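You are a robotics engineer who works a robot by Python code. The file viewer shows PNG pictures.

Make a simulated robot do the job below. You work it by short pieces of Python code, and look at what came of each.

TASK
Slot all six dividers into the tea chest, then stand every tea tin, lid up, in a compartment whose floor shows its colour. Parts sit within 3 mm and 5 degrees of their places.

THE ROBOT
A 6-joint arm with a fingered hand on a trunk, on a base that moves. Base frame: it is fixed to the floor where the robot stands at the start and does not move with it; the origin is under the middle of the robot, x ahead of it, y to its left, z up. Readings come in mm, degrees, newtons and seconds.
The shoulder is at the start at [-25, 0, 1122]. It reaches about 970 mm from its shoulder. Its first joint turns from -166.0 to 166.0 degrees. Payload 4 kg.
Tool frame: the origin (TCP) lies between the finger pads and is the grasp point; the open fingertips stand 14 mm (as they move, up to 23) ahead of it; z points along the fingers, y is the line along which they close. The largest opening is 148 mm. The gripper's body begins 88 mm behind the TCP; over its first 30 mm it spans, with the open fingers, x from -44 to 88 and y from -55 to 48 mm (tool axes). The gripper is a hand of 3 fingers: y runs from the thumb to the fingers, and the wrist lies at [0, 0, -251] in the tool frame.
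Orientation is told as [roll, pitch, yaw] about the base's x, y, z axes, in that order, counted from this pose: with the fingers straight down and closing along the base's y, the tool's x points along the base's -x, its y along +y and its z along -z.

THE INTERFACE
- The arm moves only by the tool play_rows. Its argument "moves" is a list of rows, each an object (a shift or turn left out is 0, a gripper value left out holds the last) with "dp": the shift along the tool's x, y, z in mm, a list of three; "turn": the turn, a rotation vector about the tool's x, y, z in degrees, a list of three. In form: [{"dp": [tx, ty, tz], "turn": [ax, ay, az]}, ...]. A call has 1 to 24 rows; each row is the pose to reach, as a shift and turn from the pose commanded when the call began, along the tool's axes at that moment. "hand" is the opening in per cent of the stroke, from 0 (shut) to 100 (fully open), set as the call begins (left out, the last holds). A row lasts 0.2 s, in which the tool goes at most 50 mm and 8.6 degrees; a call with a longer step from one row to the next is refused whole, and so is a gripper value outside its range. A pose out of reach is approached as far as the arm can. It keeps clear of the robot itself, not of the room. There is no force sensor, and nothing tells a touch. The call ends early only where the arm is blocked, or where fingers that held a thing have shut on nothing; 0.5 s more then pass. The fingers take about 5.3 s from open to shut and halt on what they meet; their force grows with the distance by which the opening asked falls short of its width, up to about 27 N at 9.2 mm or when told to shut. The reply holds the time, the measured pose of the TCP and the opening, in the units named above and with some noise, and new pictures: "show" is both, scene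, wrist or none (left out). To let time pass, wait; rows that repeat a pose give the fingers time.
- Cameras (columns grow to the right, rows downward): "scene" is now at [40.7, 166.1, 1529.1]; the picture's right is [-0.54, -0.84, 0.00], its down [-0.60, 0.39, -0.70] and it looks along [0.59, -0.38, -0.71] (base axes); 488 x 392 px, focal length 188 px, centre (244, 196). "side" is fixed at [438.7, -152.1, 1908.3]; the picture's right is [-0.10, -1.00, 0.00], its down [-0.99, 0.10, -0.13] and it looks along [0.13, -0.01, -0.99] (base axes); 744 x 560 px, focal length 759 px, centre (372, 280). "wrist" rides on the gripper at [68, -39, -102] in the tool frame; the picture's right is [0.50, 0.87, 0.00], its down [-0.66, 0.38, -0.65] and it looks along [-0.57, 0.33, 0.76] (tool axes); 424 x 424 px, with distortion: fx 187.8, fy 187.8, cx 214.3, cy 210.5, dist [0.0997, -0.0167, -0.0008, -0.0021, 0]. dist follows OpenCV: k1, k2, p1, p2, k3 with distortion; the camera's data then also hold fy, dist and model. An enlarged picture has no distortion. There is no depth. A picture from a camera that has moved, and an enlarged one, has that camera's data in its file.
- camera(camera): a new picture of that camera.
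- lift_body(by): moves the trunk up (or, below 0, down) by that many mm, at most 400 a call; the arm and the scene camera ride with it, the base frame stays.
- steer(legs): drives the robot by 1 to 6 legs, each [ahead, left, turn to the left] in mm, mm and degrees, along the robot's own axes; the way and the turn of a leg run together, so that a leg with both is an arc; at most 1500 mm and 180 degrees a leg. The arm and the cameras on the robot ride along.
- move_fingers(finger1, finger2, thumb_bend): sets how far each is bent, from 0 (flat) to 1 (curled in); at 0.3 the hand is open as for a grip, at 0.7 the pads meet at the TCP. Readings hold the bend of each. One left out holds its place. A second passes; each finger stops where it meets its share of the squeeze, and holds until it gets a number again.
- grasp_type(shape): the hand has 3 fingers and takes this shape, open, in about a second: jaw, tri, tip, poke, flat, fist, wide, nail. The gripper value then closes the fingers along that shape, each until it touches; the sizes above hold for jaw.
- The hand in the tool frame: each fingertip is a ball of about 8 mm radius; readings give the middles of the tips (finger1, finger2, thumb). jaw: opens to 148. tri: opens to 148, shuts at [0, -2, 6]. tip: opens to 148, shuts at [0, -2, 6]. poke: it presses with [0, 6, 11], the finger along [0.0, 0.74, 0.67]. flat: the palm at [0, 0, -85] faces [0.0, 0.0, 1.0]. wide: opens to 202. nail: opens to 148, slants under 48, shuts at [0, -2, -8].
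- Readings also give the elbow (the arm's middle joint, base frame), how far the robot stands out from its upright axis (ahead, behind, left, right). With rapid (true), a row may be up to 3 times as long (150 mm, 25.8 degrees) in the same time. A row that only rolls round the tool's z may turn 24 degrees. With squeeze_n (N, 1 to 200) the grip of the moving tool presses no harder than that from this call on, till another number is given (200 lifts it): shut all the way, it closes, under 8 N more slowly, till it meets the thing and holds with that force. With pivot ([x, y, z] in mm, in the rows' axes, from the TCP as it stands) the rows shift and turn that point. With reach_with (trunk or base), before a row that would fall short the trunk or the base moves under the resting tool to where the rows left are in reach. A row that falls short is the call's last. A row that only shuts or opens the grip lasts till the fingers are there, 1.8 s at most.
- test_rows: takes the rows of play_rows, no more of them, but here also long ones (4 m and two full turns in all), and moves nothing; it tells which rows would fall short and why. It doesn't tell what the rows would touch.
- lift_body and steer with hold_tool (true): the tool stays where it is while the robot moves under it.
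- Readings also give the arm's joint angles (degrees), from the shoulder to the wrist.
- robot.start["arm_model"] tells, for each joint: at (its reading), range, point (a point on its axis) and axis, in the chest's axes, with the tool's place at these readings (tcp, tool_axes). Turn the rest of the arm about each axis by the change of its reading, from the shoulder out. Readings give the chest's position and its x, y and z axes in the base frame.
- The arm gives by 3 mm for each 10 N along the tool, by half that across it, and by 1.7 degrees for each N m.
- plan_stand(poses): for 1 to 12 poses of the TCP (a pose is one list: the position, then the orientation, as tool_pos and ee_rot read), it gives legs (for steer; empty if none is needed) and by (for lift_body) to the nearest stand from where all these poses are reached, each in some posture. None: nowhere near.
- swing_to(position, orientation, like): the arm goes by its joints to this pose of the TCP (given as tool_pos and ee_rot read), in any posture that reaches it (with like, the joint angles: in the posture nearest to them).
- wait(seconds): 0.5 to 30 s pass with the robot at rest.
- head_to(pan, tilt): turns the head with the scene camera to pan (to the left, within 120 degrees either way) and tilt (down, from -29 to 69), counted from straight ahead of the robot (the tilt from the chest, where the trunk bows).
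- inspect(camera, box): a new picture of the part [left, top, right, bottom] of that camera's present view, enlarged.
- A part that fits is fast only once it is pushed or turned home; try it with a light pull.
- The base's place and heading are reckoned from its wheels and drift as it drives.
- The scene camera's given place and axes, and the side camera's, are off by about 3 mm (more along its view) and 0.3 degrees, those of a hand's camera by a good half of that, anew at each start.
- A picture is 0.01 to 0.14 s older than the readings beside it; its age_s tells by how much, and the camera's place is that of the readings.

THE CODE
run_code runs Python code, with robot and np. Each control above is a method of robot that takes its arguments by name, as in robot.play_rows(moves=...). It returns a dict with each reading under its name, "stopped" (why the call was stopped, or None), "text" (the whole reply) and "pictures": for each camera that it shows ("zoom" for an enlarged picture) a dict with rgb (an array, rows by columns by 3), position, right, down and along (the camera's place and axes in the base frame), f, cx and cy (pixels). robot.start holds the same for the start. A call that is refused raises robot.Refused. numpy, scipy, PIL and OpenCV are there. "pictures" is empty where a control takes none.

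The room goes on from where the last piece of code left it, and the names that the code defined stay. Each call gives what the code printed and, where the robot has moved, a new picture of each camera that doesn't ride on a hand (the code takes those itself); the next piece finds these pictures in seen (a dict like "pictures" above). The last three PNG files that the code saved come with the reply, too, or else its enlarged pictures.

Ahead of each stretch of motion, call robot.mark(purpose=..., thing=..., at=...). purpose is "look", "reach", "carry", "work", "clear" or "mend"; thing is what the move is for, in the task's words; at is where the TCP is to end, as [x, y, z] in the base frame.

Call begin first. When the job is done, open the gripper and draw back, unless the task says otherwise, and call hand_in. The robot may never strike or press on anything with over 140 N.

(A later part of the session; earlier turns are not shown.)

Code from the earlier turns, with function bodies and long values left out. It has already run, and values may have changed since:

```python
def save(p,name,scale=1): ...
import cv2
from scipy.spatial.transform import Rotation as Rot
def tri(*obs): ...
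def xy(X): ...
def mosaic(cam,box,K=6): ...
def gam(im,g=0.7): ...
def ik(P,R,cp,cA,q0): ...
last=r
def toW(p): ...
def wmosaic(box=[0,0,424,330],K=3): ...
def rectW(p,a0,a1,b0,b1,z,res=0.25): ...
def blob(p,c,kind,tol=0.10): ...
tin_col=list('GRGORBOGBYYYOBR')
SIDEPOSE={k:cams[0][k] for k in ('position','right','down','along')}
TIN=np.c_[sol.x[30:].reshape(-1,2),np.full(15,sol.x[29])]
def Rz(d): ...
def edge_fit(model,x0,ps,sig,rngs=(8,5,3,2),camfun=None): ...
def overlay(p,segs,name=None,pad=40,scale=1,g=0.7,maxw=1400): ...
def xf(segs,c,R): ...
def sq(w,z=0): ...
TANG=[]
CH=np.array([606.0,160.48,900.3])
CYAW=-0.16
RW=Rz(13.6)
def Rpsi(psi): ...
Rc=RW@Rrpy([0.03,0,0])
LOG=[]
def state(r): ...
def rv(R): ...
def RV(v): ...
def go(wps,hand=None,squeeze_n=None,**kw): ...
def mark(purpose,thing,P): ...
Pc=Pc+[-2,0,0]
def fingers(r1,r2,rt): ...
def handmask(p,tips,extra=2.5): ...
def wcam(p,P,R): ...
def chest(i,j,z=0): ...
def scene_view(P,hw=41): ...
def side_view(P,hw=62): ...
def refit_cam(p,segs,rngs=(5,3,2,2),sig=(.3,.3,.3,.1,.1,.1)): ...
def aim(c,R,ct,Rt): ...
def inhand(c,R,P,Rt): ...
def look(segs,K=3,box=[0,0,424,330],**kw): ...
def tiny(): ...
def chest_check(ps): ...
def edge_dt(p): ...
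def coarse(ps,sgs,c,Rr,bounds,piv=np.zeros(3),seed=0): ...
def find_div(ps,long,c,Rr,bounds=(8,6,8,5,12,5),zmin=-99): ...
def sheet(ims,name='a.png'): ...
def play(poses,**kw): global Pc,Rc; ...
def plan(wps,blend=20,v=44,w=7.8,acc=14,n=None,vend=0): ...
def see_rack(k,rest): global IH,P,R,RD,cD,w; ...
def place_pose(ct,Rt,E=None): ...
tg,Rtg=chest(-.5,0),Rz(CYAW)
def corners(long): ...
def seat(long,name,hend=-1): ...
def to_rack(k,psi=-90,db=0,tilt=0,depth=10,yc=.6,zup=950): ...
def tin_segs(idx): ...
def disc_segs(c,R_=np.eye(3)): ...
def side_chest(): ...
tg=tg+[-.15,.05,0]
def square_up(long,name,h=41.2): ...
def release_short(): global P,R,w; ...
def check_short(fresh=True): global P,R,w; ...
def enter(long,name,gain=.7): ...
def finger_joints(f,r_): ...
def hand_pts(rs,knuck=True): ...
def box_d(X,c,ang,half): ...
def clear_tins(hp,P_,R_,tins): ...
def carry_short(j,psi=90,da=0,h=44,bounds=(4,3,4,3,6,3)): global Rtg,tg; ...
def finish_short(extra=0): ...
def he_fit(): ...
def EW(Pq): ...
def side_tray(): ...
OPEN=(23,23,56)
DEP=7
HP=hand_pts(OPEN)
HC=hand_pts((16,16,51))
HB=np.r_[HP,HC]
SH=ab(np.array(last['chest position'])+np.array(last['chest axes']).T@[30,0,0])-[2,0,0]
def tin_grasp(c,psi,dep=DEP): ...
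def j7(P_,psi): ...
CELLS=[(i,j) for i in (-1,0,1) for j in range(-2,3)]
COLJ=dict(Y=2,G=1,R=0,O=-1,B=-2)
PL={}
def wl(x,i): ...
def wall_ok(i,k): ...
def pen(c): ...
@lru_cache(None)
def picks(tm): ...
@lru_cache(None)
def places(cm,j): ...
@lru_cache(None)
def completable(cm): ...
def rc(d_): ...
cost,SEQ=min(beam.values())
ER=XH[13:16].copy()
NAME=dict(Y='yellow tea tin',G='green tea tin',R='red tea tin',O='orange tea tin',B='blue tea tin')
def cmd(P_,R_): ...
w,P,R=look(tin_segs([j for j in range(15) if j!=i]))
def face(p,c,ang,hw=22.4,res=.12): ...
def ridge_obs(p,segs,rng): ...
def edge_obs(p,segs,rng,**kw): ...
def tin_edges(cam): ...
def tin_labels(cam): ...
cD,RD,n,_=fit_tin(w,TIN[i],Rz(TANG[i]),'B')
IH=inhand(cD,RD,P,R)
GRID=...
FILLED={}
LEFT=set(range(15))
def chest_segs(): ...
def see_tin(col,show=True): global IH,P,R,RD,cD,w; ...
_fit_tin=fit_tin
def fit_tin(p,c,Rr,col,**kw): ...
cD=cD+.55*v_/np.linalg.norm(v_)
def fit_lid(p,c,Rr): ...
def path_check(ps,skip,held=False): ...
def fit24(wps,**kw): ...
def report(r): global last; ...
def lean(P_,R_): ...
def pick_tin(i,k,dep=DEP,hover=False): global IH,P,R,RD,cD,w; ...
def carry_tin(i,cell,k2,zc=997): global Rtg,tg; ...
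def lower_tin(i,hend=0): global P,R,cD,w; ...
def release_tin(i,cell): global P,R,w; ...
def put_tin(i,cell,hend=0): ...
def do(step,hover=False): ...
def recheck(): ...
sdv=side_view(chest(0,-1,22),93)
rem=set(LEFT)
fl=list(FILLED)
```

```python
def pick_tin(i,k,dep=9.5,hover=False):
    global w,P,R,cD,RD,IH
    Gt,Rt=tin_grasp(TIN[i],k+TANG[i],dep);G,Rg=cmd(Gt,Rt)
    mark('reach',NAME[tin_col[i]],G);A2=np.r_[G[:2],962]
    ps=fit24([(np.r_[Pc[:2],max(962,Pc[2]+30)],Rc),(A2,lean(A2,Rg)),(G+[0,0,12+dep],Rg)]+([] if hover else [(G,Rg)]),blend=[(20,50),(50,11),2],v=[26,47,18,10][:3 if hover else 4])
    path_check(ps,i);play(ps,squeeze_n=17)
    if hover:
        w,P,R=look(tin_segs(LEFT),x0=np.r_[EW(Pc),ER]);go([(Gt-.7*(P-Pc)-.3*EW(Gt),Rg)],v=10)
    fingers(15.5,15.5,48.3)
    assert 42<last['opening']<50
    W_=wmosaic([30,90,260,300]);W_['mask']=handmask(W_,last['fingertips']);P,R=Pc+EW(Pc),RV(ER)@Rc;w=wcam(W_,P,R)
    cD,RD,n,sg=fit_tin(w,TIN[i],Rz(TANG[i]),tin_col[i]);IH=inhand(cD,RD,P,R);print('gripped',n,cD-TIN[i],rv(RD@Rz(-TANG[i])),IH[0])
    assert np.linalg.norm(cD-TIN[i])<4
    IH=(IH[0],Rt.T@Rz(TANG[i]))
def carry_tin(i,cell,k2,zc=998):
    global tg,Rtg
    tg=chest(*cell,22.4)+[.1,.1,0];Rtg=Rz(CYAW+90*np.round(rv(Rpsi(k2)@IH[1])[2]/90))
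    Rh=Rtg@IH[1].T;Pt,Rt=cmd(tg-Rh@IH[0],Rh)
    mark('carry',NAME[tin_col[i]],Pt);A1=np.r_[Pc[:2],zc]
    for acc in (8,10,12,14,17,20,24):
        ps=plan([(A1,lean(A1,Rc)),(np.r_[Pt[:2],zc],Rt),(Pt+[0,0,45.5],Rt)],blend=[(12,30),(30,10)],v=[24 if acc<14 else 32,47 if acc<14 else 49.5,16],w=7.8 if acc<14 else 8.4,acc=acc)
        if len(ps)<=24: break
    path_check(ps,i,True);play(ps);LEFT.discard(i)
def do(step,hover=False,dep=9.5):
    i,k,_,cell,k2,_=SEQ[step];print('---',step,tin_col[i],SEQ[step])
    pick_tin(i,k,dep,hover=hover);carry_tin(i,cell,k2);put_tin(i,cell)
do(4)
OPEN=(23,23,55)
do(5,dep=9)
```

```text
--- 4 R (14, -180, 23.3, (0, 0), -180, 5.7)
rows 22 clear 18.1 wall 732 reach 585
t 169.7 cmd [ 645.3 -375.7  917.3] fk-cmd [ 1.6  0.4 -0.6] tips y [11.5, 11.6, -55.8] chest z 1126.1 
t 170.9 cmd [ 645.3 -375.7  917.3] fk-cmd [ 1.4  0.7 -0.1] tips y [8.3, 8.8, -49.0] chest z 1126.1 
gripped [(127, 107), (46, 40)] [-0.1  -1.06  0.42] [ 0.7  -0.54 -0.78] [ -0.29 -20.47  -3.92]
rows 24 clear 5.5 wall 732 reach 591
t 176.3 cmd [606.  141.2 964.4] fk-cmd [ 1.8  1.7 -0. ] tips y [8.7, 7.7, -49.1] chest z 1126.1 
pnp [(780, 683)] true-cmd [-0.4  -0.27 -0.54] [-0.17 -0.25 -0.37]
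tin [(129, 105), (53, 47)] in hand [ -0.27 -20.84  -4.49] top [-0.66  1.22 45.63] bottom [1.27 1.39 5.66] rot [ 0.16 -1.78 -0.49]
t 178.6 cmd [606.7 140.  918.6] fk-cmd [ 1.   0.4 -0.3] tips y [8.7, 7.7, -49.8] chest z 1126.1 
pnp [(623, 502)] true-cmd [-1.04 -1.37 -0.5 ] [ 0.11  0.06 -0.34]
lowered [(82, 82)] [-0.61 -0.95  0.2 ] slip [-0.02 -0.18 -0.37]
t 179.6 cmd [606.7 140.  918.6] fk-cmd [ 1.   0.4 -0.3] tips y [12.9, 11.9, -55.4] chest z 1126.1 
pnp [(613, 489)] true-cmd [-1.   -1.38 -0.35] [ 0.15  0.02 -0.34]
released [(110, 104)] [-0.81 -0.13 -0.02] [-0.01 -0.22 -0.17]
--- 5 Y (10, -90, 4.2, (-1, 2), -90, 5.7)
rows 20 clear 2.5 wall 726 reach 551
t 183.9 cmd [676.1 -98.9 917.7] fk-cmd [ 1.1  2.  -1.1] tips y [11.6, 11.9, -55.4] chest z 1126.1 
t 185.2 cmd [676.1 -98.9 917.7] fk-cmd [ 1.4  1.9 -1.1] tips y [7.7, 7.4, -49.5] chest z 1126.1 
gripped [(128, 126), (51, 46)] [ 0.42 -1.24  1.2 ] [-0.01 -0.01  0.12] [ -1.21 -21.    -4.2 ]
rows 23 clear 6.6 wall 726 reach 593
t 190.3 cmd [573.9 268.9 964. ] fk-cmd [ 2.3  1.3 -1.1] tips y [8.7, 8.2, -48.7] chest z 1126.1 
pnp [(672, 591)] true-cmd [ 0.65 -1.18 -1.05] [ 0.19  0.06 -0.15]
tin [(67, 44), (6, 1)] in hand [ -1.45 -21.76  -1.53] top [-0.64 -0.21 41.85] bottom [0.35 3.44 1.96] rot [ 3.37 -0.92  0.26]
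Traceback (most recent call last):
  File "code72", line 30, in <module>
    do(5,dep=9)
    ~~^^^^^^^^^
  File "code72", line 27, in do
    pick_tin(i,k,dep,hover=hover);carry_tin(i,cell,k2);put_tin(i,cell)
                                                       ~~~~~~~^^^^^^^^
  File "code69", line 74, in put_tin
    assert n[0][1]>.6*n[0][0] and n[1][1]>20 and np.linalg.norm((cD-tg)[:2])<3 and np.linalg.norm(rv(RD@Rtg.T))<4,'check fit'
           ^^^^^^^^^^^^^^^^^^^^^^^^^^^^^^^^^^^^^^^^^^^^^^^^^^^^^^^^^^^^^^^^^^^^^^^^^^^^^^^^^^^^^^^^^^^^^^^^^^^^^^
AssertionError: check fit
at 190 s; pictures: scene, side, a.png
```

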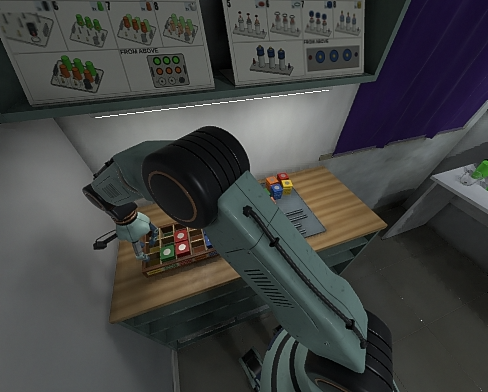

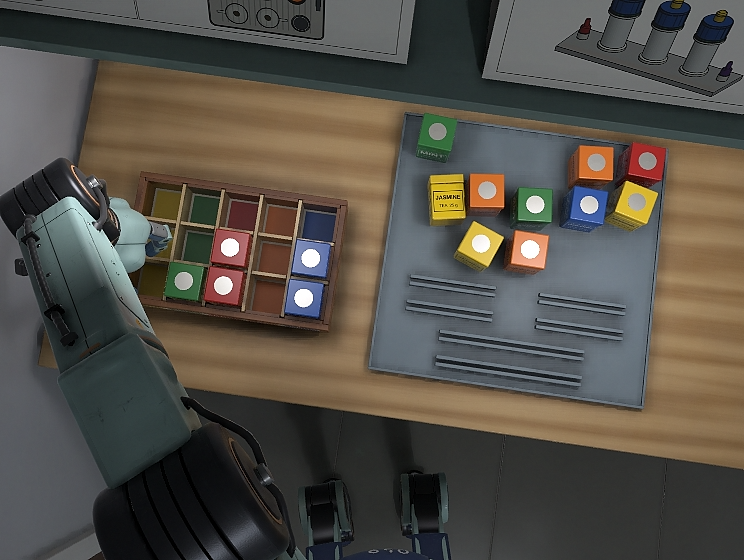

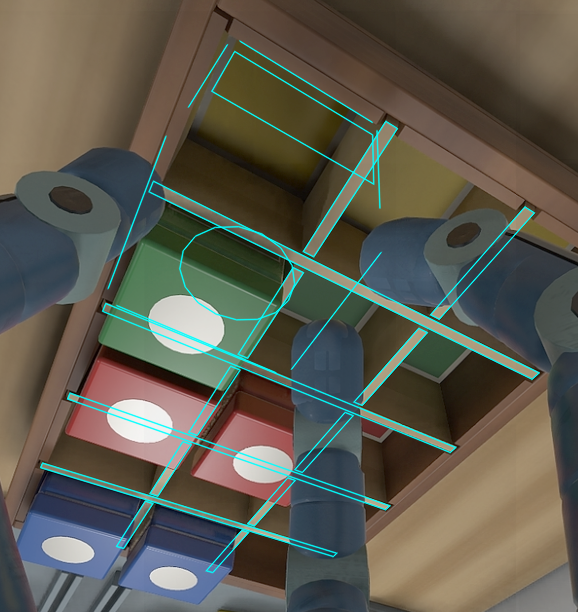

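```python
for l in LOG:
    if l[2]['t']>119: print(l[2]['t'],l[2]['fingertips'],l[2]['bend'],l[2]['opening'])
print(last['text'])
stv=toW(mosaic('side',[398,130,560,280],K=6));stv.update(SIDEPOSE)
sheet([gam(rectW(stv,620,790,-200,-40,903,.22))]);print(blob(stv,TIN[6],'disc')-TIN[6],blob(stv,TIN[11],'disc')-TIN[11])
```

```text
120.3 [[13.9, 7.4, 5.5], [-13.3, 7.9, 5.6], [0.4, -50.9, 6.1]] [0.66, 0.66, 0.47] 46.0
124.4 [[15.1, 8.9, 5.9], [-13.7, 9.0, 4.3], [0.2, -50.3, 5.4]] [0.65, 0.66, 0.47] 46.3
126.7 [[15.1, 8.9, 5.9], [-13.7, 9.0, 4.3], [0.2, -50.3, 5.4]] [0.65, 0.66, 0.47] 46.3
127.7 [[21.8, 11.6, 6.0], [-20.3, 12.0, 5.5], [-0.4, -56.8, 5.7]] [0.61, 0.61, 0.45] 57.1
131.2 [[21.8, 11.6, 6.0], [-20.3, 12.0, 5.5], [-0.1, -56.6, 6.8]] [0.61, 0.61, 0.45] 56.9
132.5 [[14.3, 9.1, 4.5], [-13.9, 9.1, 6.4], [-0.2, -51.4, 6.1]] [0.66, 0.65, 0.47] 45.9
137.2 [[16.0, 8.8, 5.9], [-15.0, 9.4, 6.5], [0.2, -50.1, 5.8]] [0.65, 0.65, 0.47] 45.8
139.7 [[15.3, 8.1, 7.3], [-15.3, 8.5, 4.9], [0.2, -50.1, 5.8]] [0.65, 0.65, 0.47] 45.8
140.6 [[20.0, 12.8, 5.7], [-21.5, 13.2, 5.5], [0.1, -56.0, 6.1]] [0.61, 0.61, 0.45] 56.5
144.3 [[20.0, 12.8, 5.7], [-21.5, 13.2, 5.5], [0.1, -56.0, 6.1]] [0.61, 0.61, 0.45] 56.5
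145.5 [[15.1, 10.4, 5.7], [-15.6, 8.4, 6.2], [-0.4, -49.8, 6.7]] [0.64, 0.65, 0.47] 47.1
148.6 [[15.2, 8.4, 6.2], [-14.3, 8.0, 4.6], [-0.2, -50.9, 5.3]] [0.65, 0.66, 0.47] 45.8
150.9 [[15.2, 8.4, 6.2], [-14.3, 8.0, 4.6], [-0.2, -50.9, 5.3]] [0.65, 0.66, 0.47] 45.8
152.0 [[21.3, 11.7, 5.7], [-21.9, 12.8, 5.6], [-0.2, -55.7, 5.8]] [0.61, 0.61, 0.45] 56.7
155.7 [[20.4, 11.5, 6.8], [-21.0, 11.9, 5.6], [-0.2, -55.7, 5.8]] [0.61, 0.61, 0.45] 56.7
157.0 [[15.3, 8.8, 6.2], [-14.0, 8.6, 5.9], [0.3, -50.9, 6.3]] [0.65, 0.66, 0.47] 46.6
161.5 [[14.4, 9.4, 5.7], [-16.4, 8.0, 5.6], [0.3, -50.0, 5.6]] [0.65, 0.65, 0.47] 46.4
163.8 [[14.4, 9.4, 5.7], [-16.4, 8.0, 5.6], [0.3, -50.0, 5.6]] [0.65, 0.65, 0.47] 46.4
165.0 [[20.7, 11.5, 6.3], [-20.7, 11.6, 6.3], [-0.6, -55.8, 6.9]] [0.61, 0.61, 0.45] 56.5
169.7 [[20.7, 11.5, 6.3], [-20.7, 11.6, 6.3], [-0.6, -55.8, 6.9]] [0.61, 0.61, 0.45] 56.2
170.9 [[14.0, 8.3, 6.2], [-15.2, 8.8, 6.3], [0.4, -49.0, 6.0]] [0.65, 0.65, 0.48] 44.8
176.3 [[14.6, 8.7, 4.6], [-15.5, 7.7, 5.6], [-0.2, -49.1, 4.7]] [0.65, 0.65, 0.47] 44.9
178.6 [[14.6, 8.7, 4.6], [-15.5, 7.7, 5.6], [-0.3, -49.8, 4.4]] [0.66, 0.65, 0.47] 44.9
179.6 [[21.9, 12.9, 6.7], [-22.4, 11.9, 6.0], [0.6, -55.4, 6.3]] [0.61, 0.61, 0.45] 57.2
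183.9 [[21.0, 11.6, 6.2], [-22.4, 11.9, 6.0], [0.6, -55.4, 6.3]] [0.61, 0.61, 0.45] 56.7
185.2 [[14.4, 7.7, 6.2], [-13.4, 7.4, 5.8], [-0.5, -49.5, 5.9]] [0.66, 0.66, 0.48] 44.5
190.3 [[14.7, 8.7, 6.0], [-14.1, 8.2, 5.8], [-0.1, -48.7, 5.7]] [0.65, 0.65, 0.48] 43.7
t: 190.3
tool_pos: [624.0, 125.6, 963.2]
ee_rot: [-0.1, 0.1, -103.6]
opening: 43.7
shape: fingers
bend: [0.65, 0.65, 0.48]
fingertips: [[14.7, 8.7, 6.0], [-14.1, 8.2, 5.8], [-0.1, -48.7, 5.7]]
joint angles: [-27.7, 34.4, 0.0, 83.2, -4.2, 55.5, 43.3]
elbow: [358.6, -23.6, 1380.6]
joints allow a turn about the tool's z of: [130.0, -210.0]
trunk travel left (down, up): [-272.0, 45.0]
robot x, y, heading: [130.2, -136.2, 0.1]
stands out: [551.0, 280.0, 367.0, 260.0]
chest position: [74.7, -136.6, 1126.1]
chest axes: [[0.9908, -0.0007, -0.1356], [0.0007, 1.0, 0.0], [0.1356, -0.0001, 0.9908]]
head pan, tilt: [-32.8, 45.3]
[ 0.2  -5.13  0.  ] [ 0.01 -0.01  0.  ]
at 190 s; pictures: a.png
```

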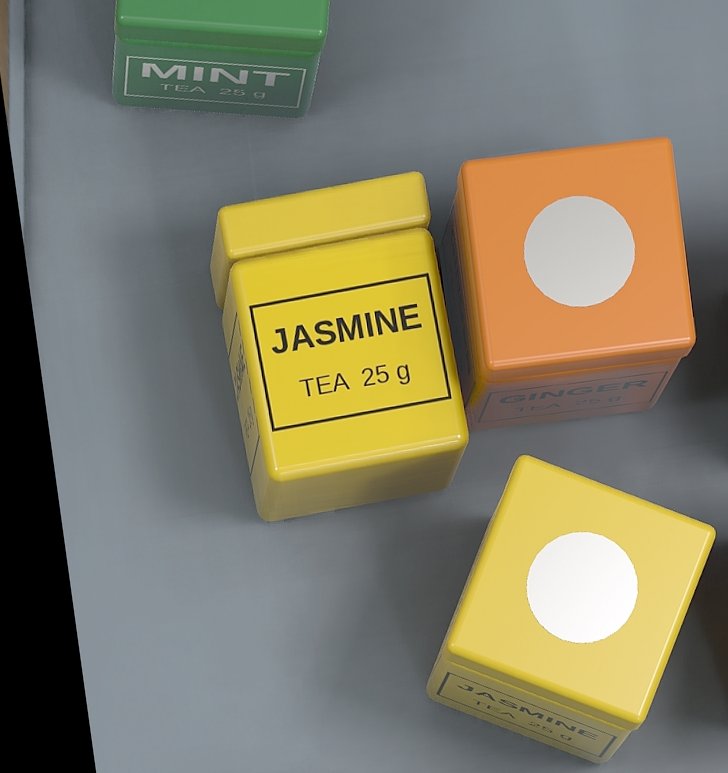

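```python
TIN[6]=blob(stv,TIN[6],'disc')
x,n=edge_fit(lambda x,k:xf(sq(x[1],-.7),TIN[6],Rz(x[0])),[7,45.5],[stv],[5,2],rngs=(6,4,3,3));TANG[6]=x[0];print(TIN[6],x,n)
RL=Rz(10.5)@RV([0,90,0]);lc=np.array([790-353*.22,-40-350*.22,903.]);cL=lc+RL@[22.4,0,37.65]
cL,RL,n,sg=_fit_tin(stv,cL,RL,'Y');print(cL,rv(RL@RV([0,-90,0])),n)
def lying_d(hp,P_,R_): return (box_d(hp[:,:3]@R_.T+P_,np.r_[(cL+RL@[0,0,-31])[:2],881.3],10.5,np.array([31,23,23]))-hp[:,3]).min()
YC=-20.7;OPEN=(23,23,54);DEP=7.5
HP=hand_pts(OPEN);HC=hand_pts((16,16,50));HB=np.r_[HP,HC]
PK={}
for i in LEFT:
    for k in (90,0,-90,-180,-270):
        psi=k+TANG[i];P_,R_=tin_grasp(TIN[i],psi,DEP);reach=np.linalg.norm(P_+[0,0,251]-SH)
        if abs(j7(P_,psi))>158 or reach>715.5: continue
        PK[i,k]=(psi,reach,np.array([lying_d(HB,P_,R_) if j==10 else 99 if j==i or j not in LEFT else clear_tins(HB,P_,R_,[(TIN[j],TANG[j])]) for j in range(15)]))
picks.cache_clear()
tm0=sum(1<<j for j in range(15) if j not in LEFT and j!=10);cm0=sum(1<<CELLS.index(c) for c in FILLED)
beam={(tm0,cm0,-90):(0.,[])}
for step in range(10):
    nb={}
    for (tm,cm,pk),(cost,seq) in beam.items():
        opts=list(picks(tm))
        if not tm>>10&1 and all(tm>>j&1 for j in (0,6,11,12)): opts+=[(10,k,k,99,3*(15-bin(tm).count('1'))) for k in (0,-90,-180)]
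        for i,k,psi,c,pc in opts:
            for ci,k2,c2 in places(cm,COLJ[tin_col[i]]):
                if not completable(cm|1<<ci) or abs(psi-pk)>170 or abs(k2-psi)>170: continue
                key=(tm|1<<i,cm|1<<ci,k2);cc=cost+pc+rc(psi-pk)+rc(k2-psi)+(2 if k2==90 else 0)
                if key not in nb or cc<nb[key][0]: nb[key]=(cc,seq+[(i,k,round(float(c),1),CELLS[ci],k2,round(float(c2),1))])
    beam=nb
cost,SEQ=min(beam.values());print(cost)
for s_ in SEQ: print(tin_col[s_[0]],s_,*((round(PK[s_[0],s_[1]][1]),round(wall_ok(*s_[:2]))) if s_[0]!=10 else ()))
tiny()
```

```text
[ 730.1  -165.3   920.28] [ 7.16 45.43] [(100, 68)]
[ 745.3  -109.74  887.73] [ 0.09  4.56 10.41] [(97, 81), (74, 57)]
114.35542290548521
O (3, 0, 1.1, (-1, -1), 90, 5.4) 680 839
R (4, 0, 4.6, (1, 0), 0, 5.4) 714 853
G (0, 0, 40.6, (1, 1), -90, 5.7) 674 854
Y (9, -90, 22.5, (-1, 2), -90, 5.7) 684 814
B (8, -90, 23.3, (1, -2), 0, 5.4) 650 802
O (6, -90, 5.7, (1, -1), -90, 5.4) 623 803
Y (11, 0, 0.3, (1, 2), -90, 5.7) 537 717
O (12, 0, 8.9, (0, -1), 0, -12.5) 539 711
Y (10, 0, 99.0, (0, 2), 0, 5.4)
G (7, 0, 99.0, (0, 1), 0, -12.5) 597 770
at 190 s; pictures: z.png
```

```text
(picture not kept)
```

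```python
GRIP=(14.5,14.5,45)
def pick_tin(i,k,dep=7.5,hover=False,dx=0):
    global w,P,R,cD,RD,IH
    Gt,Rt=tin_grasp(TIN[i],k+TANG[i],dep);Gt=Gt+Rt@[dx,0,0];G,Rg=cmd(Gt,Rt)
    mark('reach',NAME[tin_col[i]],G);A2=np.r_[G[:2],962];up=Pc[2]<955
    wps=[(np.r_[Pc[:2],max(962,Pc[2]+30)],Rc),(A2,lean(A2,Rg)),(G+[0,0,12+dep],Rg)]+([] if hover else [(G,Rg)]);bl=[(20,50),(50,11),2];vv=[26,47,18,10][:len(wps)]
    ps=fit24(wps[1-up:],blend=bl[1-up:],v=vv[1-up:])
    path_check(ps,i);play(ps,squeeze_n=14)
    if hover:
        if last['opening']<52: fingers(*OPEN)
        w,P,R=look(tin_segs(LEFT),x0=np.r_[EW(Pc),ER]);go([(Gt-.7*(P-Pc)-.3*EW(Gt),Rg)],v=10)
    fingers(*GRIP);print(last['opening'],last['fingertips'])
    assert 42.5<last['opening']<50
    W_=wmosaic([30,90,260,300]);W_['mask']=handmask(W_,last['fingertips']);P,R=Pc+EW(Pc),RV(ER)@Rc;w=wcam(W_,P,R)
    cD,RD,n,sg=fit_tin(w,TIN[i],Rz(TANG[i]),tin_col[i]);IH=inhand(cD,RD,P,R);print('gripped',n,cD-TIN[i],rv(RD@Rz(-TANG[i])),IH[0])
    assert np.linalg.norm(cD-TIN[i])<4
    IH=(IH[0],Rt.T@Rz(TANG[i]))
pick_tin(3,0,hover=True)
W5=wmosaic([90,130,270,280],6);save(dict(rgb=gam(W5['rgb'])),'a.png',.8)
```

```text
rows 19 clear 7.9 wall 842 reach 684
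t 194.4 cmd [ 787.4 -284.   939.1] fk-cmd [ 1.   1.1 -0.2] tips y [8.7, 8.2, -48.7] chest z 1126.1 
t 195.3 cmd [ 787.4 -284.   939.1] fk-cmd [1.2 1.2 0.4] tips y [12.5, 13.4, -53.2] chest z 1126.1 
pnp [(296, 230)] true-cmd [-1.37 -0.61 -0.15] [ 0.01 -0.14 -0.24]
t 196.2 cmd [ 788.  -284.1  919.1] fk-cmd [1.6 0.7 0.7] tips y [12.5, 13.4, -53.2] chest z 1126.1 
t 197.3 cmd [ 788.  -284.1  919.1] fk-cmd [1.9 0.8 2. ] tips y [11.8, 10.6, -46.0] chest z 1126.1 
44.4 [[15.2, 11.8, 8.6], [-16.1, 10.6, 7.0], [-0.2, -46.0, 6.1]]
gripped [(119, 95), (45, 35)] [-0.07  2.65 -1.49] [-0.99  0.08 -0.64] [  0.39 -17.85  -0.47]
at 197 s; pictures: scene, side, a.png
```

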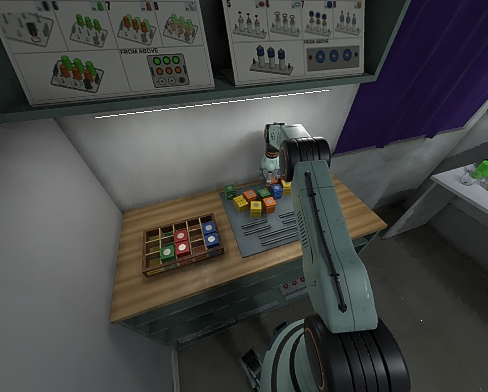

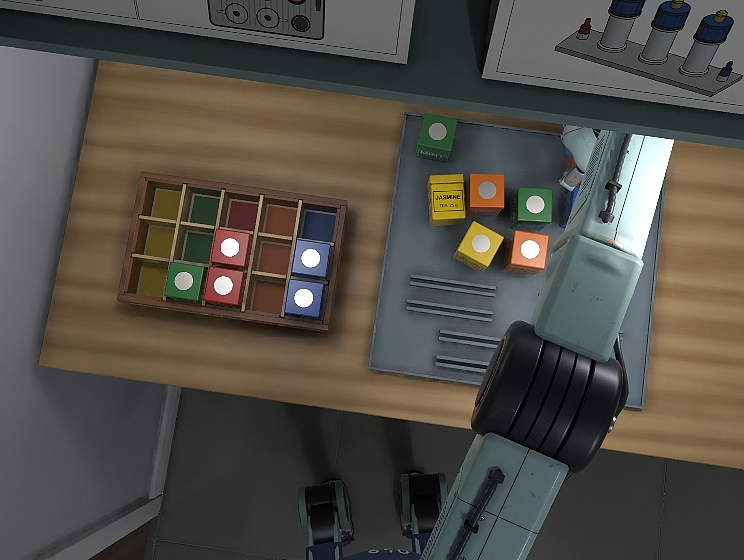

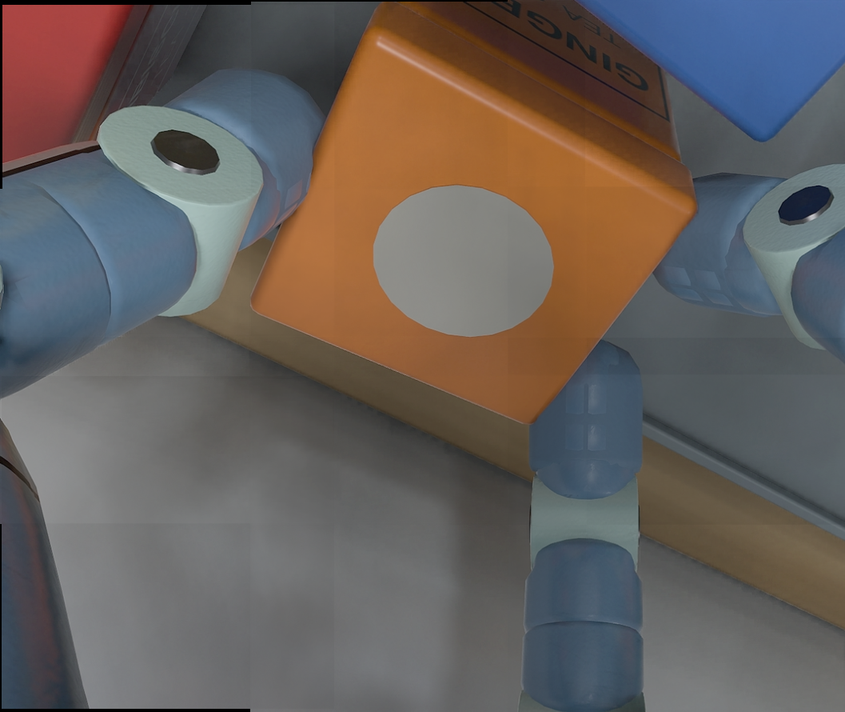

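```python
def held(col,show=False):
    global w,P,R,cD,RD,IH
    W_=wmosaic([30,90,260,300]);W_['mask']=handmask(W_,last['fingertips']);P,R=Pc+EW(Pc),RV(ER)@Rc;w=wcam(W_,P,R)
    cD,RD,n,sg=fit_tin(w,P+R@IH[0],R@IH[1],col);I2=inhand(cD,RD,P,R);print('held',n,'slip',I2[0]-IH[0],rv(I2[1]@IH[1].T),last['opening']);sl=np.linalg.norm(I2[0]-IH[0]);IH=I2
    if show: sheet([overlay(w,sg,maxw=500,pad=90)])
    return sl<3 and n[0][1]>70
mark('carry',NAME['O'],chest(-1,-1,22))
go([(Pc+[0,0,10],Rc)],acc=6)
assert held('O')
carry_tin(3,(-1,-1),90);put_tin(3,(-1,-1))
```

```text
t 198.1 cmd [ 788.  -284.1  929.1] fk-cmd [1.8 1.5 0.2] tips y [11.8, 10.6, -46.0] chest z 1126.1 
held [(126, 106), (49, 40)] slip [-0.08  0.46  0.2 ] [1.12 0.33 0.83] 44.2
rows 23 clear 6.7 wall 841 reach 688
t 203.0 cmd [535.3 108.9 968.3] fk-cmd [ 0.9  1.6 -0.9] tips y [6.4, 6.9, -45.9] chest z 1126.1 
pnp [(716, 430)] true-cmd [-1.09 -1.01 -1.05] [ 0.09 -0.07 -0.14]
tin [(47, 36), (1, 1)] in hand [  0.34 -17.09   0.9 ] top [-1.78 -0.05 43.31] bottom [-0.6  -4.34  3.47] rot [-3.96 -1.1  -0.14]
Traceback (most recent call last):
  File "code76", line 11, in <module>
    carry_tin(3,(-1,-1),90);put_tin(3,(-1,-1))
                            ~~~~~~~^^^^^^^^^^^
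  File "code69", line 74, in put_tin
    assert n[0][1]>.6*n[0][0] and n[1][1]>20 and np.linalg.norm((cD-tg)[:2])<3 and np.linalg.norm(rv(RD@Rtg.T))<4,'check fit'
           ^^^^^^^^^^^^^^^^^^^^^^^^^^^^^^^^^^^^^^^^^^^^^^^^^^^^^^^^^^^^^^^^^^^^^^^^^^^^^^^^^^^^^^^^^^^^^^^^^^^^^^
AssertionError: check fit
at 203 s; pictures: scene, side, a.png
```

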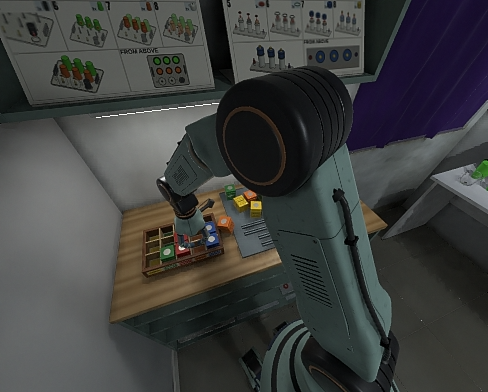

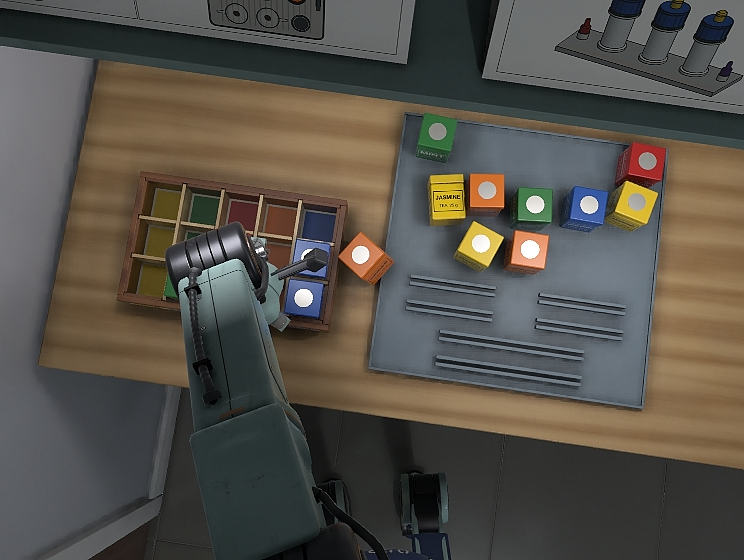

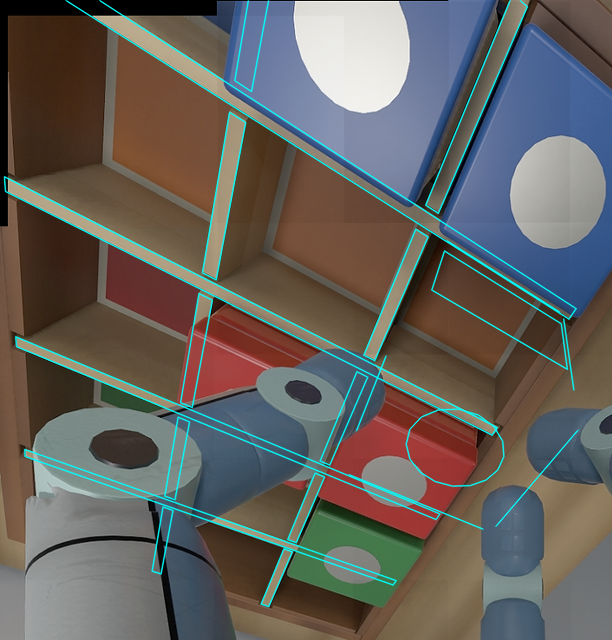

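```python
sdv=side_view([615,-12,890],62);sv=refit_cam(scene_view([615,20,890],41),chest_segs()+tin_segs([11,6,0]),sig=(1,1,1,.1,.1,.1))
chest_check([side_chest()]);recheck()
sheet([gam(sdv['rgb']),cv2.resize(gam(sv['rgb']),None,fx=1.43,fy=1.43,interpolation=cv2.INTER_CUBIC)])
```

```text
cam [-0.1  -0.07  0.19  0.02  0.01 -0.05] [(419, 271)]
chest moved [ 0.02  0.39 -0.01] [(1086, 764)]
{0: [-0.0, 0.0], 4: [0.0, 0.0], 6: [-0.0, 0.0], 7: [0.0, 0.0], 8: [0.0, -0.0], 9: [0.0, -0.0], 11: [0.0, -0.0], 12: [-0.0, 0.0]}
at 203 s; pictures: a.png
```

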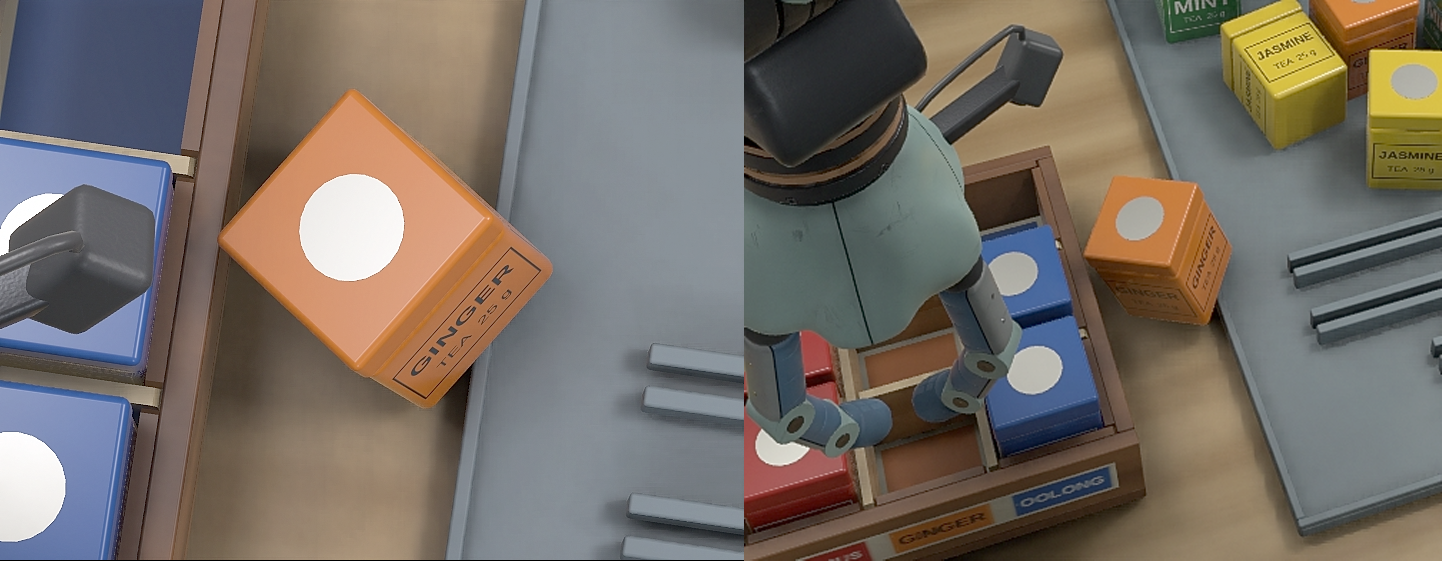

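```python
prs=[((352,88),(1116,177),(23,23,0)),((502,219),(1199,184),(23,-23,0)),((358,369),(1171,268),(-23,-23,0)),((218,239),(1085,253),(-23,23,0)),((553,265),(1234,247),(22,-22,-62)),((426,408),(1205,326),(-22,-22,-62))]
Xs=np.array([tri((sdv,*a),(sv,(b[0]-744)/1.43,b[1]/1.43))[0] for a,b,_ in prs]);Ms=np.array([m for *_,m in prs],float)
RO=Rot.align_vectors(Xs-Xs.mean(0),Ms-Ms.mean(0))[0].as_matrix();cO=Xs.mean(0)-RO@Ms.mean(0);print(cO,rv(RO))
def fit_tin_multi(ps,c,Rr,col):
    vs=[];sg=[]
    for p in ps:
        p['fl']=np.sqrt(p['rgb'].astype(np.float32)*255);cam=Rr.T@(p['position']-c)
        vs+=[p,dict(p,ridge=-1 if col in 'YO' else 1)];sg+=[tin_edges(cam)[0 if cam[2]>20 else 16:],tin_labels(cam)]
    x,n=edge_fit(lambda x,i:xf(sg[i],c+x[:3],RV(x[3:])@Rr),np.zeros(6),vs,(3,3,3,3,3,3),rngs=(6,4,3,2));c,Rr=c+x[:3],RV(x[3:])@Rr;print(c,rv(Rr),'axis',Rr[:,2],n)
    sheet([overlay(p,xf(sg[2*k]+sg[2*k+1],c,Rr),maxw=420,scale=3) for k,p in enumerate(ps)]);return c,Rr
cO,RO=fit_tin_multi([sdv,sv],cO,RO,'O')
CH=CH+[0,.27,0];GRID=xf(GRID,np.array([0,.27,0]),np.eye(3))
def clear_env(hp,P_,R_,skip=()):
    X=hp[:,:3]@R_.T+P_
    return (round(float((box_d(X,CH-[0,0,25],CYAW,np.array([89.2,142.2,25]))-hp[:,3]).min()),1),round(float(clear_tins(hp,P_,R_,[(TIN[j],TANG[j]) for j in LEFT if j not in skip]+[(c,0) for c in FILLED.values()])),1),round(float((X[:,2]-hp[:,3]).min()),1))
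for k in (180,90,0,-90):
    Rg=RO@Rpsi(k)
    for dep in (8,13):
        Gt=cO+RO@[0,0,-dep]-Rg@[0,-21.5,6]
        q,e=ik(xy(Gt),RW.T@Rg,np.array(last['chest position']),last['chest axes'],[0,30,0,90,0,50,-40-k])
        print(k,dep,Gt,clear_env(hand_pts((23,23,55)),Gt,Rg),q.round())
```

```text
[620.97 -12.04 916.49] [-14.06  -4.35 -35.02]
[620.63 -10.64 918.04] [-15.79  -5.03 -35.18] axis [0.   0.28 0.96] [(169, 140), (50, 23), (75, 64), (40, 37)]
180 8 [608.17 -28.02 921.05] (-2.5, 5.9, 894.5) [  -4.   28.    0.  105.  -22.   47. -200.]
180 13 [608.17 -29.42 916.25] (-3.0, 5.8, 889.7) [  -4.   28.    0.  105.  -23.   46. -200.]
90 8 [603.11   0.76 912.63] (-8.1, -19.1, 892.2) [  -7.   29.    0.  104.  -22.   47. -107.]
90 13 [603.11  -0.65 907.83] (-11.4, -19.9, 887.4) [  -7.   30.    0.  104.  -23.   47. -107.]
0 8 [633.09   5.61 911.2 ] (-8.9, -20.6, 891.4) [ -7.  33.   0.  97. -21.  50. -19.]
0 13 [633.09   4.21 906.4 ] (-12.3, -21.5, 886.6) [ -7.  33.   0.  97. -22.  49. -19.]
-90 8 [638.15 -23.16 919.62] (5.4, 4.4, 896.7) [ -4.  31.   0.  98. -21.  50.  67.]
-90 13 [638.15 -24.57 914.82] (4.9, 5.2, 891.9) [ -3.  32.   0.  98. -21.  49.  68.]
at 203 s; pictures: a.png
```

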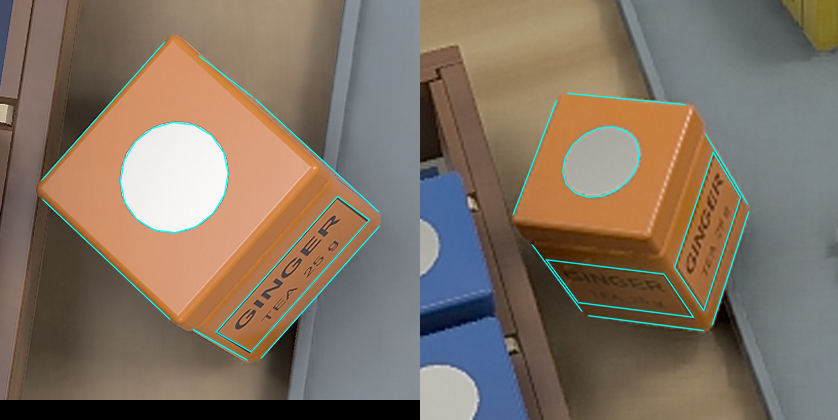

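```python
YC=-21.3;OPEN=(23,23,55);DEP=13;GRIP=(16,16,49)
HP=hand_pts(OPEN);HC=hand_pts((16,16,50));HB=np.r_[HP,HC]
def tables(dep):
    T_={}
    for i in LEFT:
        for k in (90,0,-90,-180,-270):
            psi=k+TANG[i];P_,R_=tin_grasp(TIN[i],psi,dep);reach=np.linalg.norm(P_+[0,0,251]-SH)
            if abs(j7(P_,psi))>158 or reach>715.5: continue
            T_[i,k]=(psi,reach,np.array([lying_d(HB,P_,R_) if j==10 else 99 if j==i or j not in LEFT else clear_tins(HB,P_,R_,[(TIN[j],TANG[j])]) for j in range(15)]))
    return T_
PK=tables(13)
for (ci,k) in list(PL):
    P_,R_=tin_grasp(chest(*CELLS[ci],22),k,13);PL[ci,k]=np.array([99 if c2==CELLS[ci] else clear_tins(HB,P_,R_,[(chest(*c2,22),0)]) for c2 in CELLS])
print(PL[7,-90].reshape(3,5).round(1))
picks.cache_clear();places.cache_clear();completable.cache_clear()
tm0=sum(1<<j for j in range(15) if j not in LEFT and j not in (3,10))
beam={(tm0,cm0,90):(0.,[])}
for step in range(10):
    nb={}
    for (tm,cm,pk),(cost,seq) in beam.items():
        opts=list(picks(tm))
        if not tm>>10&1 and all(tm>>j&1 for j in (0,3,6,11,12)): opts+=[(10,k,k,99,3*(15-bin(tm).count('1'))) for k in (0,-90,-180)]
        if not tm>>3&1: opts+=[(3,-90,-125,5,step)]
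        for i,k,psi,c,pc in opts:
            for ci,k2,c2 in places(cm,COLJ[tin_col[i]]):
                if not completable(cm|1<<ci) or abs(psi-pk)>185 or abs(k2-psi)>185: continue
                key=(tm|1<<i,cm|1<<ci,k2);cc=cost+pc+rc(psi-pk)+rc(k2-psi)+(2 if k2==90 else 0)
                if key not in nb or cc<nb[key][0]: nb[key]=(cc,seq+[(i,k,round(float(c),1),CELLS[ci],k2,round(float(c2),1))])
    beam=nb
for i in sorted(LEFT): print(i,tin_col[i],{k:{j:round(float(v),1) for j,v in enumerate(PK[i,k][2]) if v<3} for k in (90,0,-90,-180,-270) if (i,k) in PK})
cost,SEQ=min(beam.values());print(cost)
for s_ in SEQ: print(tin_col[s_[0]],s_,*((round(PK[s_[0],s_[1]][1]),round(wall_ok(*s_[:2]))) if s_[0] in LEFT else ()))
tiny()
```

```text
[[ 74.1  21.3 -13.   21.6  74.4]
 [ 40.1   5.2  99.    4.9  39.9]
 [ 37.2  -8.  -11.4  -8.1  36.9]]
0 G {0: {}, -90: {}, -180: {}}
4 R {0: {}}
6 O {0: {7: -2.5, 10: -5.2}, -90: {}, -180: {7: -7.5, 10: -5.2}}
7 G {0: {6: -5.9, 11: 2.4}, -90: {6: -2.2, 12: -5.7}, -180: {6: -3.1}}
8 B {0: {7: -3.7, 9: -9.0}, -90: {9: -1.8}, -180: {9: -6.5}}
9 Y {0: {8: -11.9}, -90: {4: -10.6}, -180: {8: -4.5}}
11 Y {0: {6: -2.8, 10: -5.2, 12: 0.1}, -90: {6: -8.0, 7: 2.8, 12: -7.6}, -180: {12: -10.8}}
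12 O {0: {11: -1.5}, -90: {7: -6.6}, -180: {11: -4.6}}
Traceback (most recent call last):
  File "code79", line 32, in <module>
    cost,SEQ=min(beam.values());print(cost)
             ~~~^^^^^^^^^^^^^^^
ValueError: min() iterable argument is empty
at 203 s; pictures: none, as the robot has not moved
```

```python
for k in (0,-180,-90):
  for dep in (5,7):
    o=[]
    for dx in (-5,-2.5,0,2.5,5):
        P_,R_=tin_grasp(TIN[12],k+TANG[12],dep);o.append(round(float(clear_tins(HB,P_+R_@[dx,0,0],R_,[(TIN[j],TANG[j]) for j in (7,11)])),1))
    print(k,dep,o)
tiny()
```

```text
0 5 [0.9, -0.2, -1.5, -2.8, -4.1]
0 7 [0.3, -0.2, -1.5, -2.8, -4.1]
-180 5 [-1.8, -2.6, -3.5, -4.3, -5.1]
-180 7 [-2.0, -2.8, -3.6, -4.5, -5.3]
-90 5 [-7.2, -7.5, -6.3, -5.1, -3.9]
-90 7 [-8.6, -7.5, -6.3, -5.3, -4.6]
at 203 s; pictures: z.png
```

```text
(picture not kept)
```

```python
def pick_tin(i,k,dep=13,hover=False,dx=0):
    global w,P,R,cD,RD,IH
    Gt,Rt=tin_grasp(TIN[i],k+TANG[i],dep);Gt=Gt+Rt@[dx,0,0];G,Rg=cmd(Gt,Rt)
    mark('reach',NAME[tin_col[i]],G);A2=np.r_[G[:2],962];up=Pc[2]<955
    wps=[(np.r_[Pc[:2],max(962,Pc[2]+30)],Rc),(A2,lean(A2,Rg)),(G+[0,0,12+dep],Rg)]+([] if hover else [(G,Rg)]);bl=[(20,50),(50,11),2];vv=[26,47,18,10][:len(wps)]
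    ps=fit24(wps[1-up:],blend=bl[1-up:],v=vv[1-up:])
    path_check(ps,i)
    if len(ps)>24: play(ps[:-4],squeeze_n=200);ps=ps[-4:]
    play(ps,squeeze_n=200)
    if hover:
        if last['opening']<52: fingers(*OPEN)
        w,P,R=look(tin_segs(LEFT),x0=np.r_[EW(Pc),ER],keep=False);e=np.clip(P-Pc-EW(Gt),-1.5,1.5);go([(G-.5*e,Rg)],v=10)
    grip_tin(TIN[i],Rz(TANG[i]),tin_col[i],Rt)
def grip_tin(c,Rr,col,Rt):
    global w,P,R,cD,RD,IH
    fingers(*GRIP);print(last['opening'],last['fingertips'])
    W_=wmosaic([30,90,260,300]);W_['mask']=handmask(W_,last['fingertips']);P,R=Pc+EW(Pc),RV(ER)@Rc;w=wcam(W_,P,R)
    cD,RD,n,sg=fit_tin(w,c,Rr,col);IH=inhand(cD,RD,P,R);print('gripped',n,cD-c,rv(RD@Rr.T),IH[0]);sheet([overlay(w,sg,maxw=500,pad=90)])
    assert np.linalg.norm(cD-c)<4
    IH=(IH[0],Rt.T@Rr)
pick_tin(4,0,hover=True)
```

```text
rows 17 clear 10.5 wall 860 reach 716
t 206.9 cmd [ 802.  -350.9  939.1] fk-cmd [2.1 1.1 0.6] tips y [6.4, 6.9, -45.9] chest z 1126.1 
t 207.7 cmd [ 802.  -350.9  939.1] fk-cmd [ 1.6  1.1 -0. ] tips y [11.7, 12.1, -56.1] chest z 1126.1 
pnp [(194, 163)] true-cmd [-0.84  0.49 -0.66] [ 0.22 -0.19 -0.25]
t 208.8 cmd [ 802.1 -351.5  914. ] fk-cmd [ 1.   1.4 -0.8] tips y [11.7, 12.1, -56.1] chest z 1126.1 
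t 210.1 cmd [ 802.1 -351.5  914. ] fk-cmd [ 0.9  1.6 -0.1] tips y [9.0, 9.0, -50.6] chest z 1126.1 
46.5 [[15.4, 9.0, 7.3], [-12.6, 9.0, 6.6], [-0.6, -50.6, 5.9]]
gripped [(97, 89), (34, 28)] [ 0.5  -0.05 -0.03] [-0.59  0.2   0.88] [ -0.4  -20.71  -7.07]
at 210 s; pictures: scene, side, a.png
```

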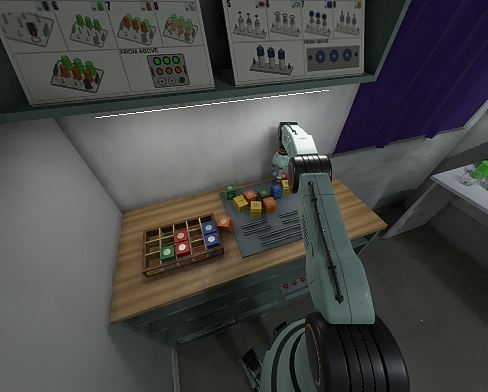

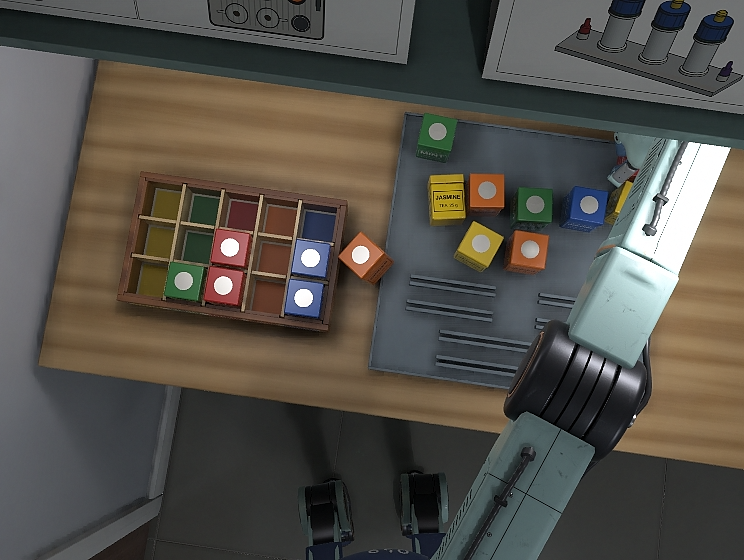

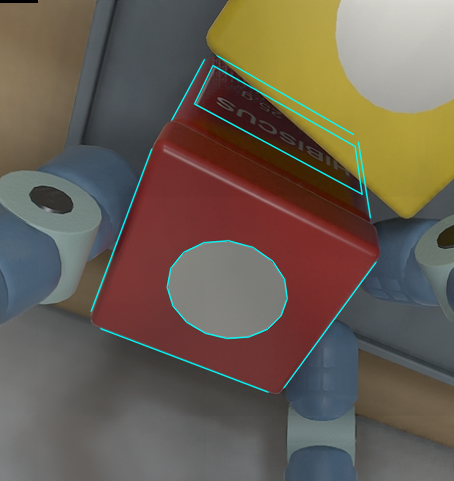

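```python
def carry_tin(i,cell,k2,zc=993,show=True):
    global tg,Rtg
    tg=chest(*cell,22.4)+[.1,.1,0];Rtg=Rz(CYAW+90*np.round(rv(Rpsi(k2)@IH[1])[2]/90))
    Rh=Rtg@IH[1].T;Pt,Rt=cmd(tg-Rh@IH[0],Rh)
    mark('carry',NAME[tin_col[i]],Pt);A1=np.r_[Pc[:2],zc]
    for v_,acc in ((26,8),(32,8),(38,8),(44,8),(47,10),(47,12),(49.5,14),(49.5,17),(49.5,20)):
        ps=plan([(A1,lean(A1,Rc)),(np.r_[Pt[:2],zc],Rt),(Pt+[0,0,45.5],Rt)],blend=[(12,30),(30,10)],v=[22 if acc<14 else 30,v_,16],w=7.8 if acc<14 else 8.4,acc=acc)
        if len(ps)<=24: break
    path_check(ps,i,True);play(ps);LEFT.discard(i)
carry_tin(4,(1,0),0);put_tin(4,(1,0))
```

```text
rows 23 clear 4.5 wall 858 reach 714
t 215.2 cmd [658.4 182.7 961.4] fk-cmd [ 2.5  0.9 -1. ] tips y [8.5, 9.2, -51.4] chest z 1126.1 
pnp [(756, 518)] true-cmd [-0.37 -0.72 -1.54] [ 0.1  -0.3   0.04]
tin [(56, 41), (7, 3)] in hand [  2.67 -19.58 -10.12] top [-3.69  1.62 47.24] bottom [-4.6  -2.44  7.38] rot [-3.77  0.8  -1.05]
Traceback (most recent call last):
  File "code82", line 11, in <module>
    carry_tin(4,(1,0),0);put_tin(4,(1,0))
                         ~~~~~~~^^^^^^^^^
  File "code69", line 74, in put_tin
    assert n[0][1]>.6*n[0][0] and n[1][1]>20 and np.linalg.norm((cD-tg)[:2])<3 and np.linalg.norm(rv(RD@Rtg.T))<4,'check fit'
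           ^^^^^^^^^^^^^^^^^^^^^^^^^^^^^^^^^^^^^^^^^^^^^^^^^^^^^^^^^^^^^^^^^^^^^^^^^^^^^^^^^^^^^^^^^^^^^^^^^^^^^^
AssertionError: check fit
at 215 s; pictures: scene, side, a.png
```

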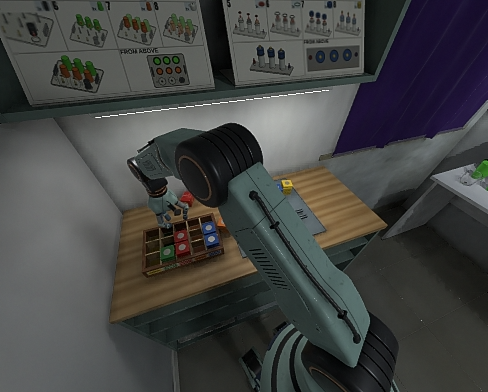

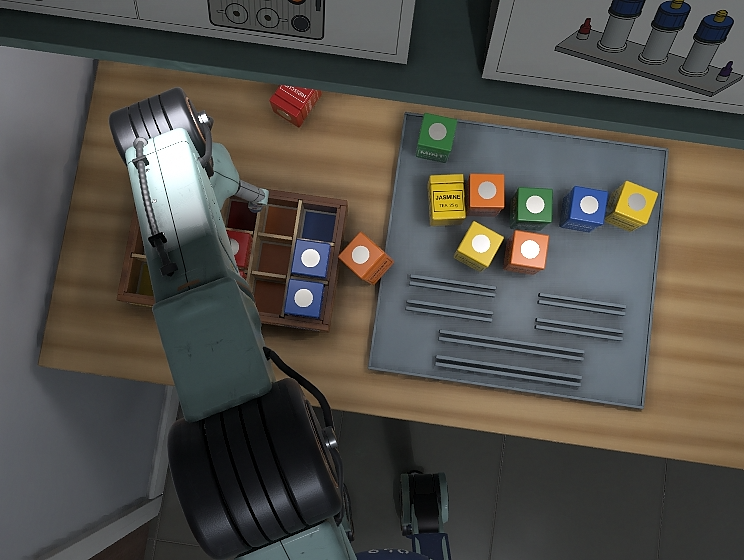

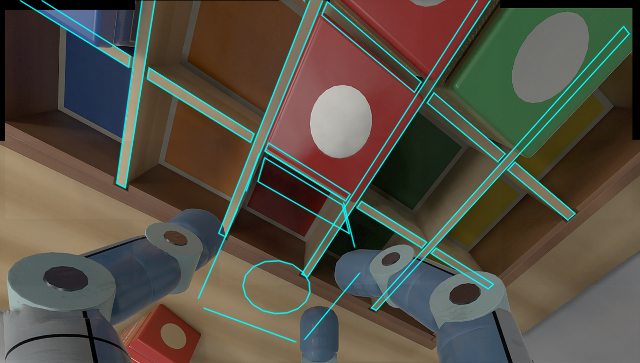

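```python
for l in LOG[-9:]: print(l[2]['t'],l[2]['fingertips'],l[2]['bend'],l[2]['opening'])
chest_check([side_chest()]);recheck()
sdv=side_view([830,110,890],62);sv=refit_cam(scene_view([760,90,890],41),chest_segs()+tin_segs([0]),sig=(1,1,1,.1,.1,.1))
sheet([gam(sdv['rgb']),cv2.resize(gam(sv['rgb']),None,fx=1.43,fy=1.43,interpolation=cv2.INTER_CUBIC)])
```

```text
196.2 [[20.8, 12.5, 6.3], [-21.2, 13.4, 6.0], [0.1, -53.2, 5.9]] [0.61, 0.61, 0.45] 54.7
197.3 [[15.2, 11.8, 8.6], [-16.1, 10.6, 7.0], [-0.2, -46.0, 6.1]] [0.63, 0.63, 0.5] 44.4
198.1 [[15.2, 11.8, 8.6], [-16.1, 10.6, 7.0], [-0.2, -46.0, 6.1]] [0.63, 0.63, 0.5] 44.2
203.0 [[11.0, 6.4, 6.5], [-13.4, 6.9, 6.1], [0.2, -45.9, 6.1]] [0.67, 0.66, 0.5] 37.1
206.9 [[11.0, 6.4, 6.5], [-13.4, 6.9, 6.1], [0.2, -45.9, 6.1]] [0.67, 0.66, 0.5] 37.1
207.7 [[22.5, 11.7, 5.1], [-21.0, 12.1, 5.6], [0.1, -56.1, 6.0]] [0.61, 0.61, 0.45] 56.5
208.8 [[22.5, 11.7, 5.1], [-21.0, 12.1, 5.6], [0.1, -56.1, 6.0]] [0.61, 0.61, 0.45] 56.6
210.1 [[15.4, 9.0, 7.3], [-12.6, 9.0, 6.6], [-0.6, -50.6, 5.9]] [0.64, 0.65, 0.47] 46.5
215.2 [[13.5, 8.5, 6.5], [-15.1, 9.2, 5.6], [0.0, -51.4, 5.9]] [0.65, 0.65, 0.47] 45.4
chest moved [ 0.03  0.11 -0.  ] [(845, 601)]
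{0: [0.0, 0.0], 6: [-0.0, 0.0], 7: [0.0, 0.0], 8: [0.0, -0.0], 9: [0.0, -0.0], 11: [0.0, -0.0], 12: [-0.0, 0.0]}
cam [-0.57 -0.16  0.55  0.01 -0.   -0.01] [(421, 300)]
at 215 s; pictures: a.png
```

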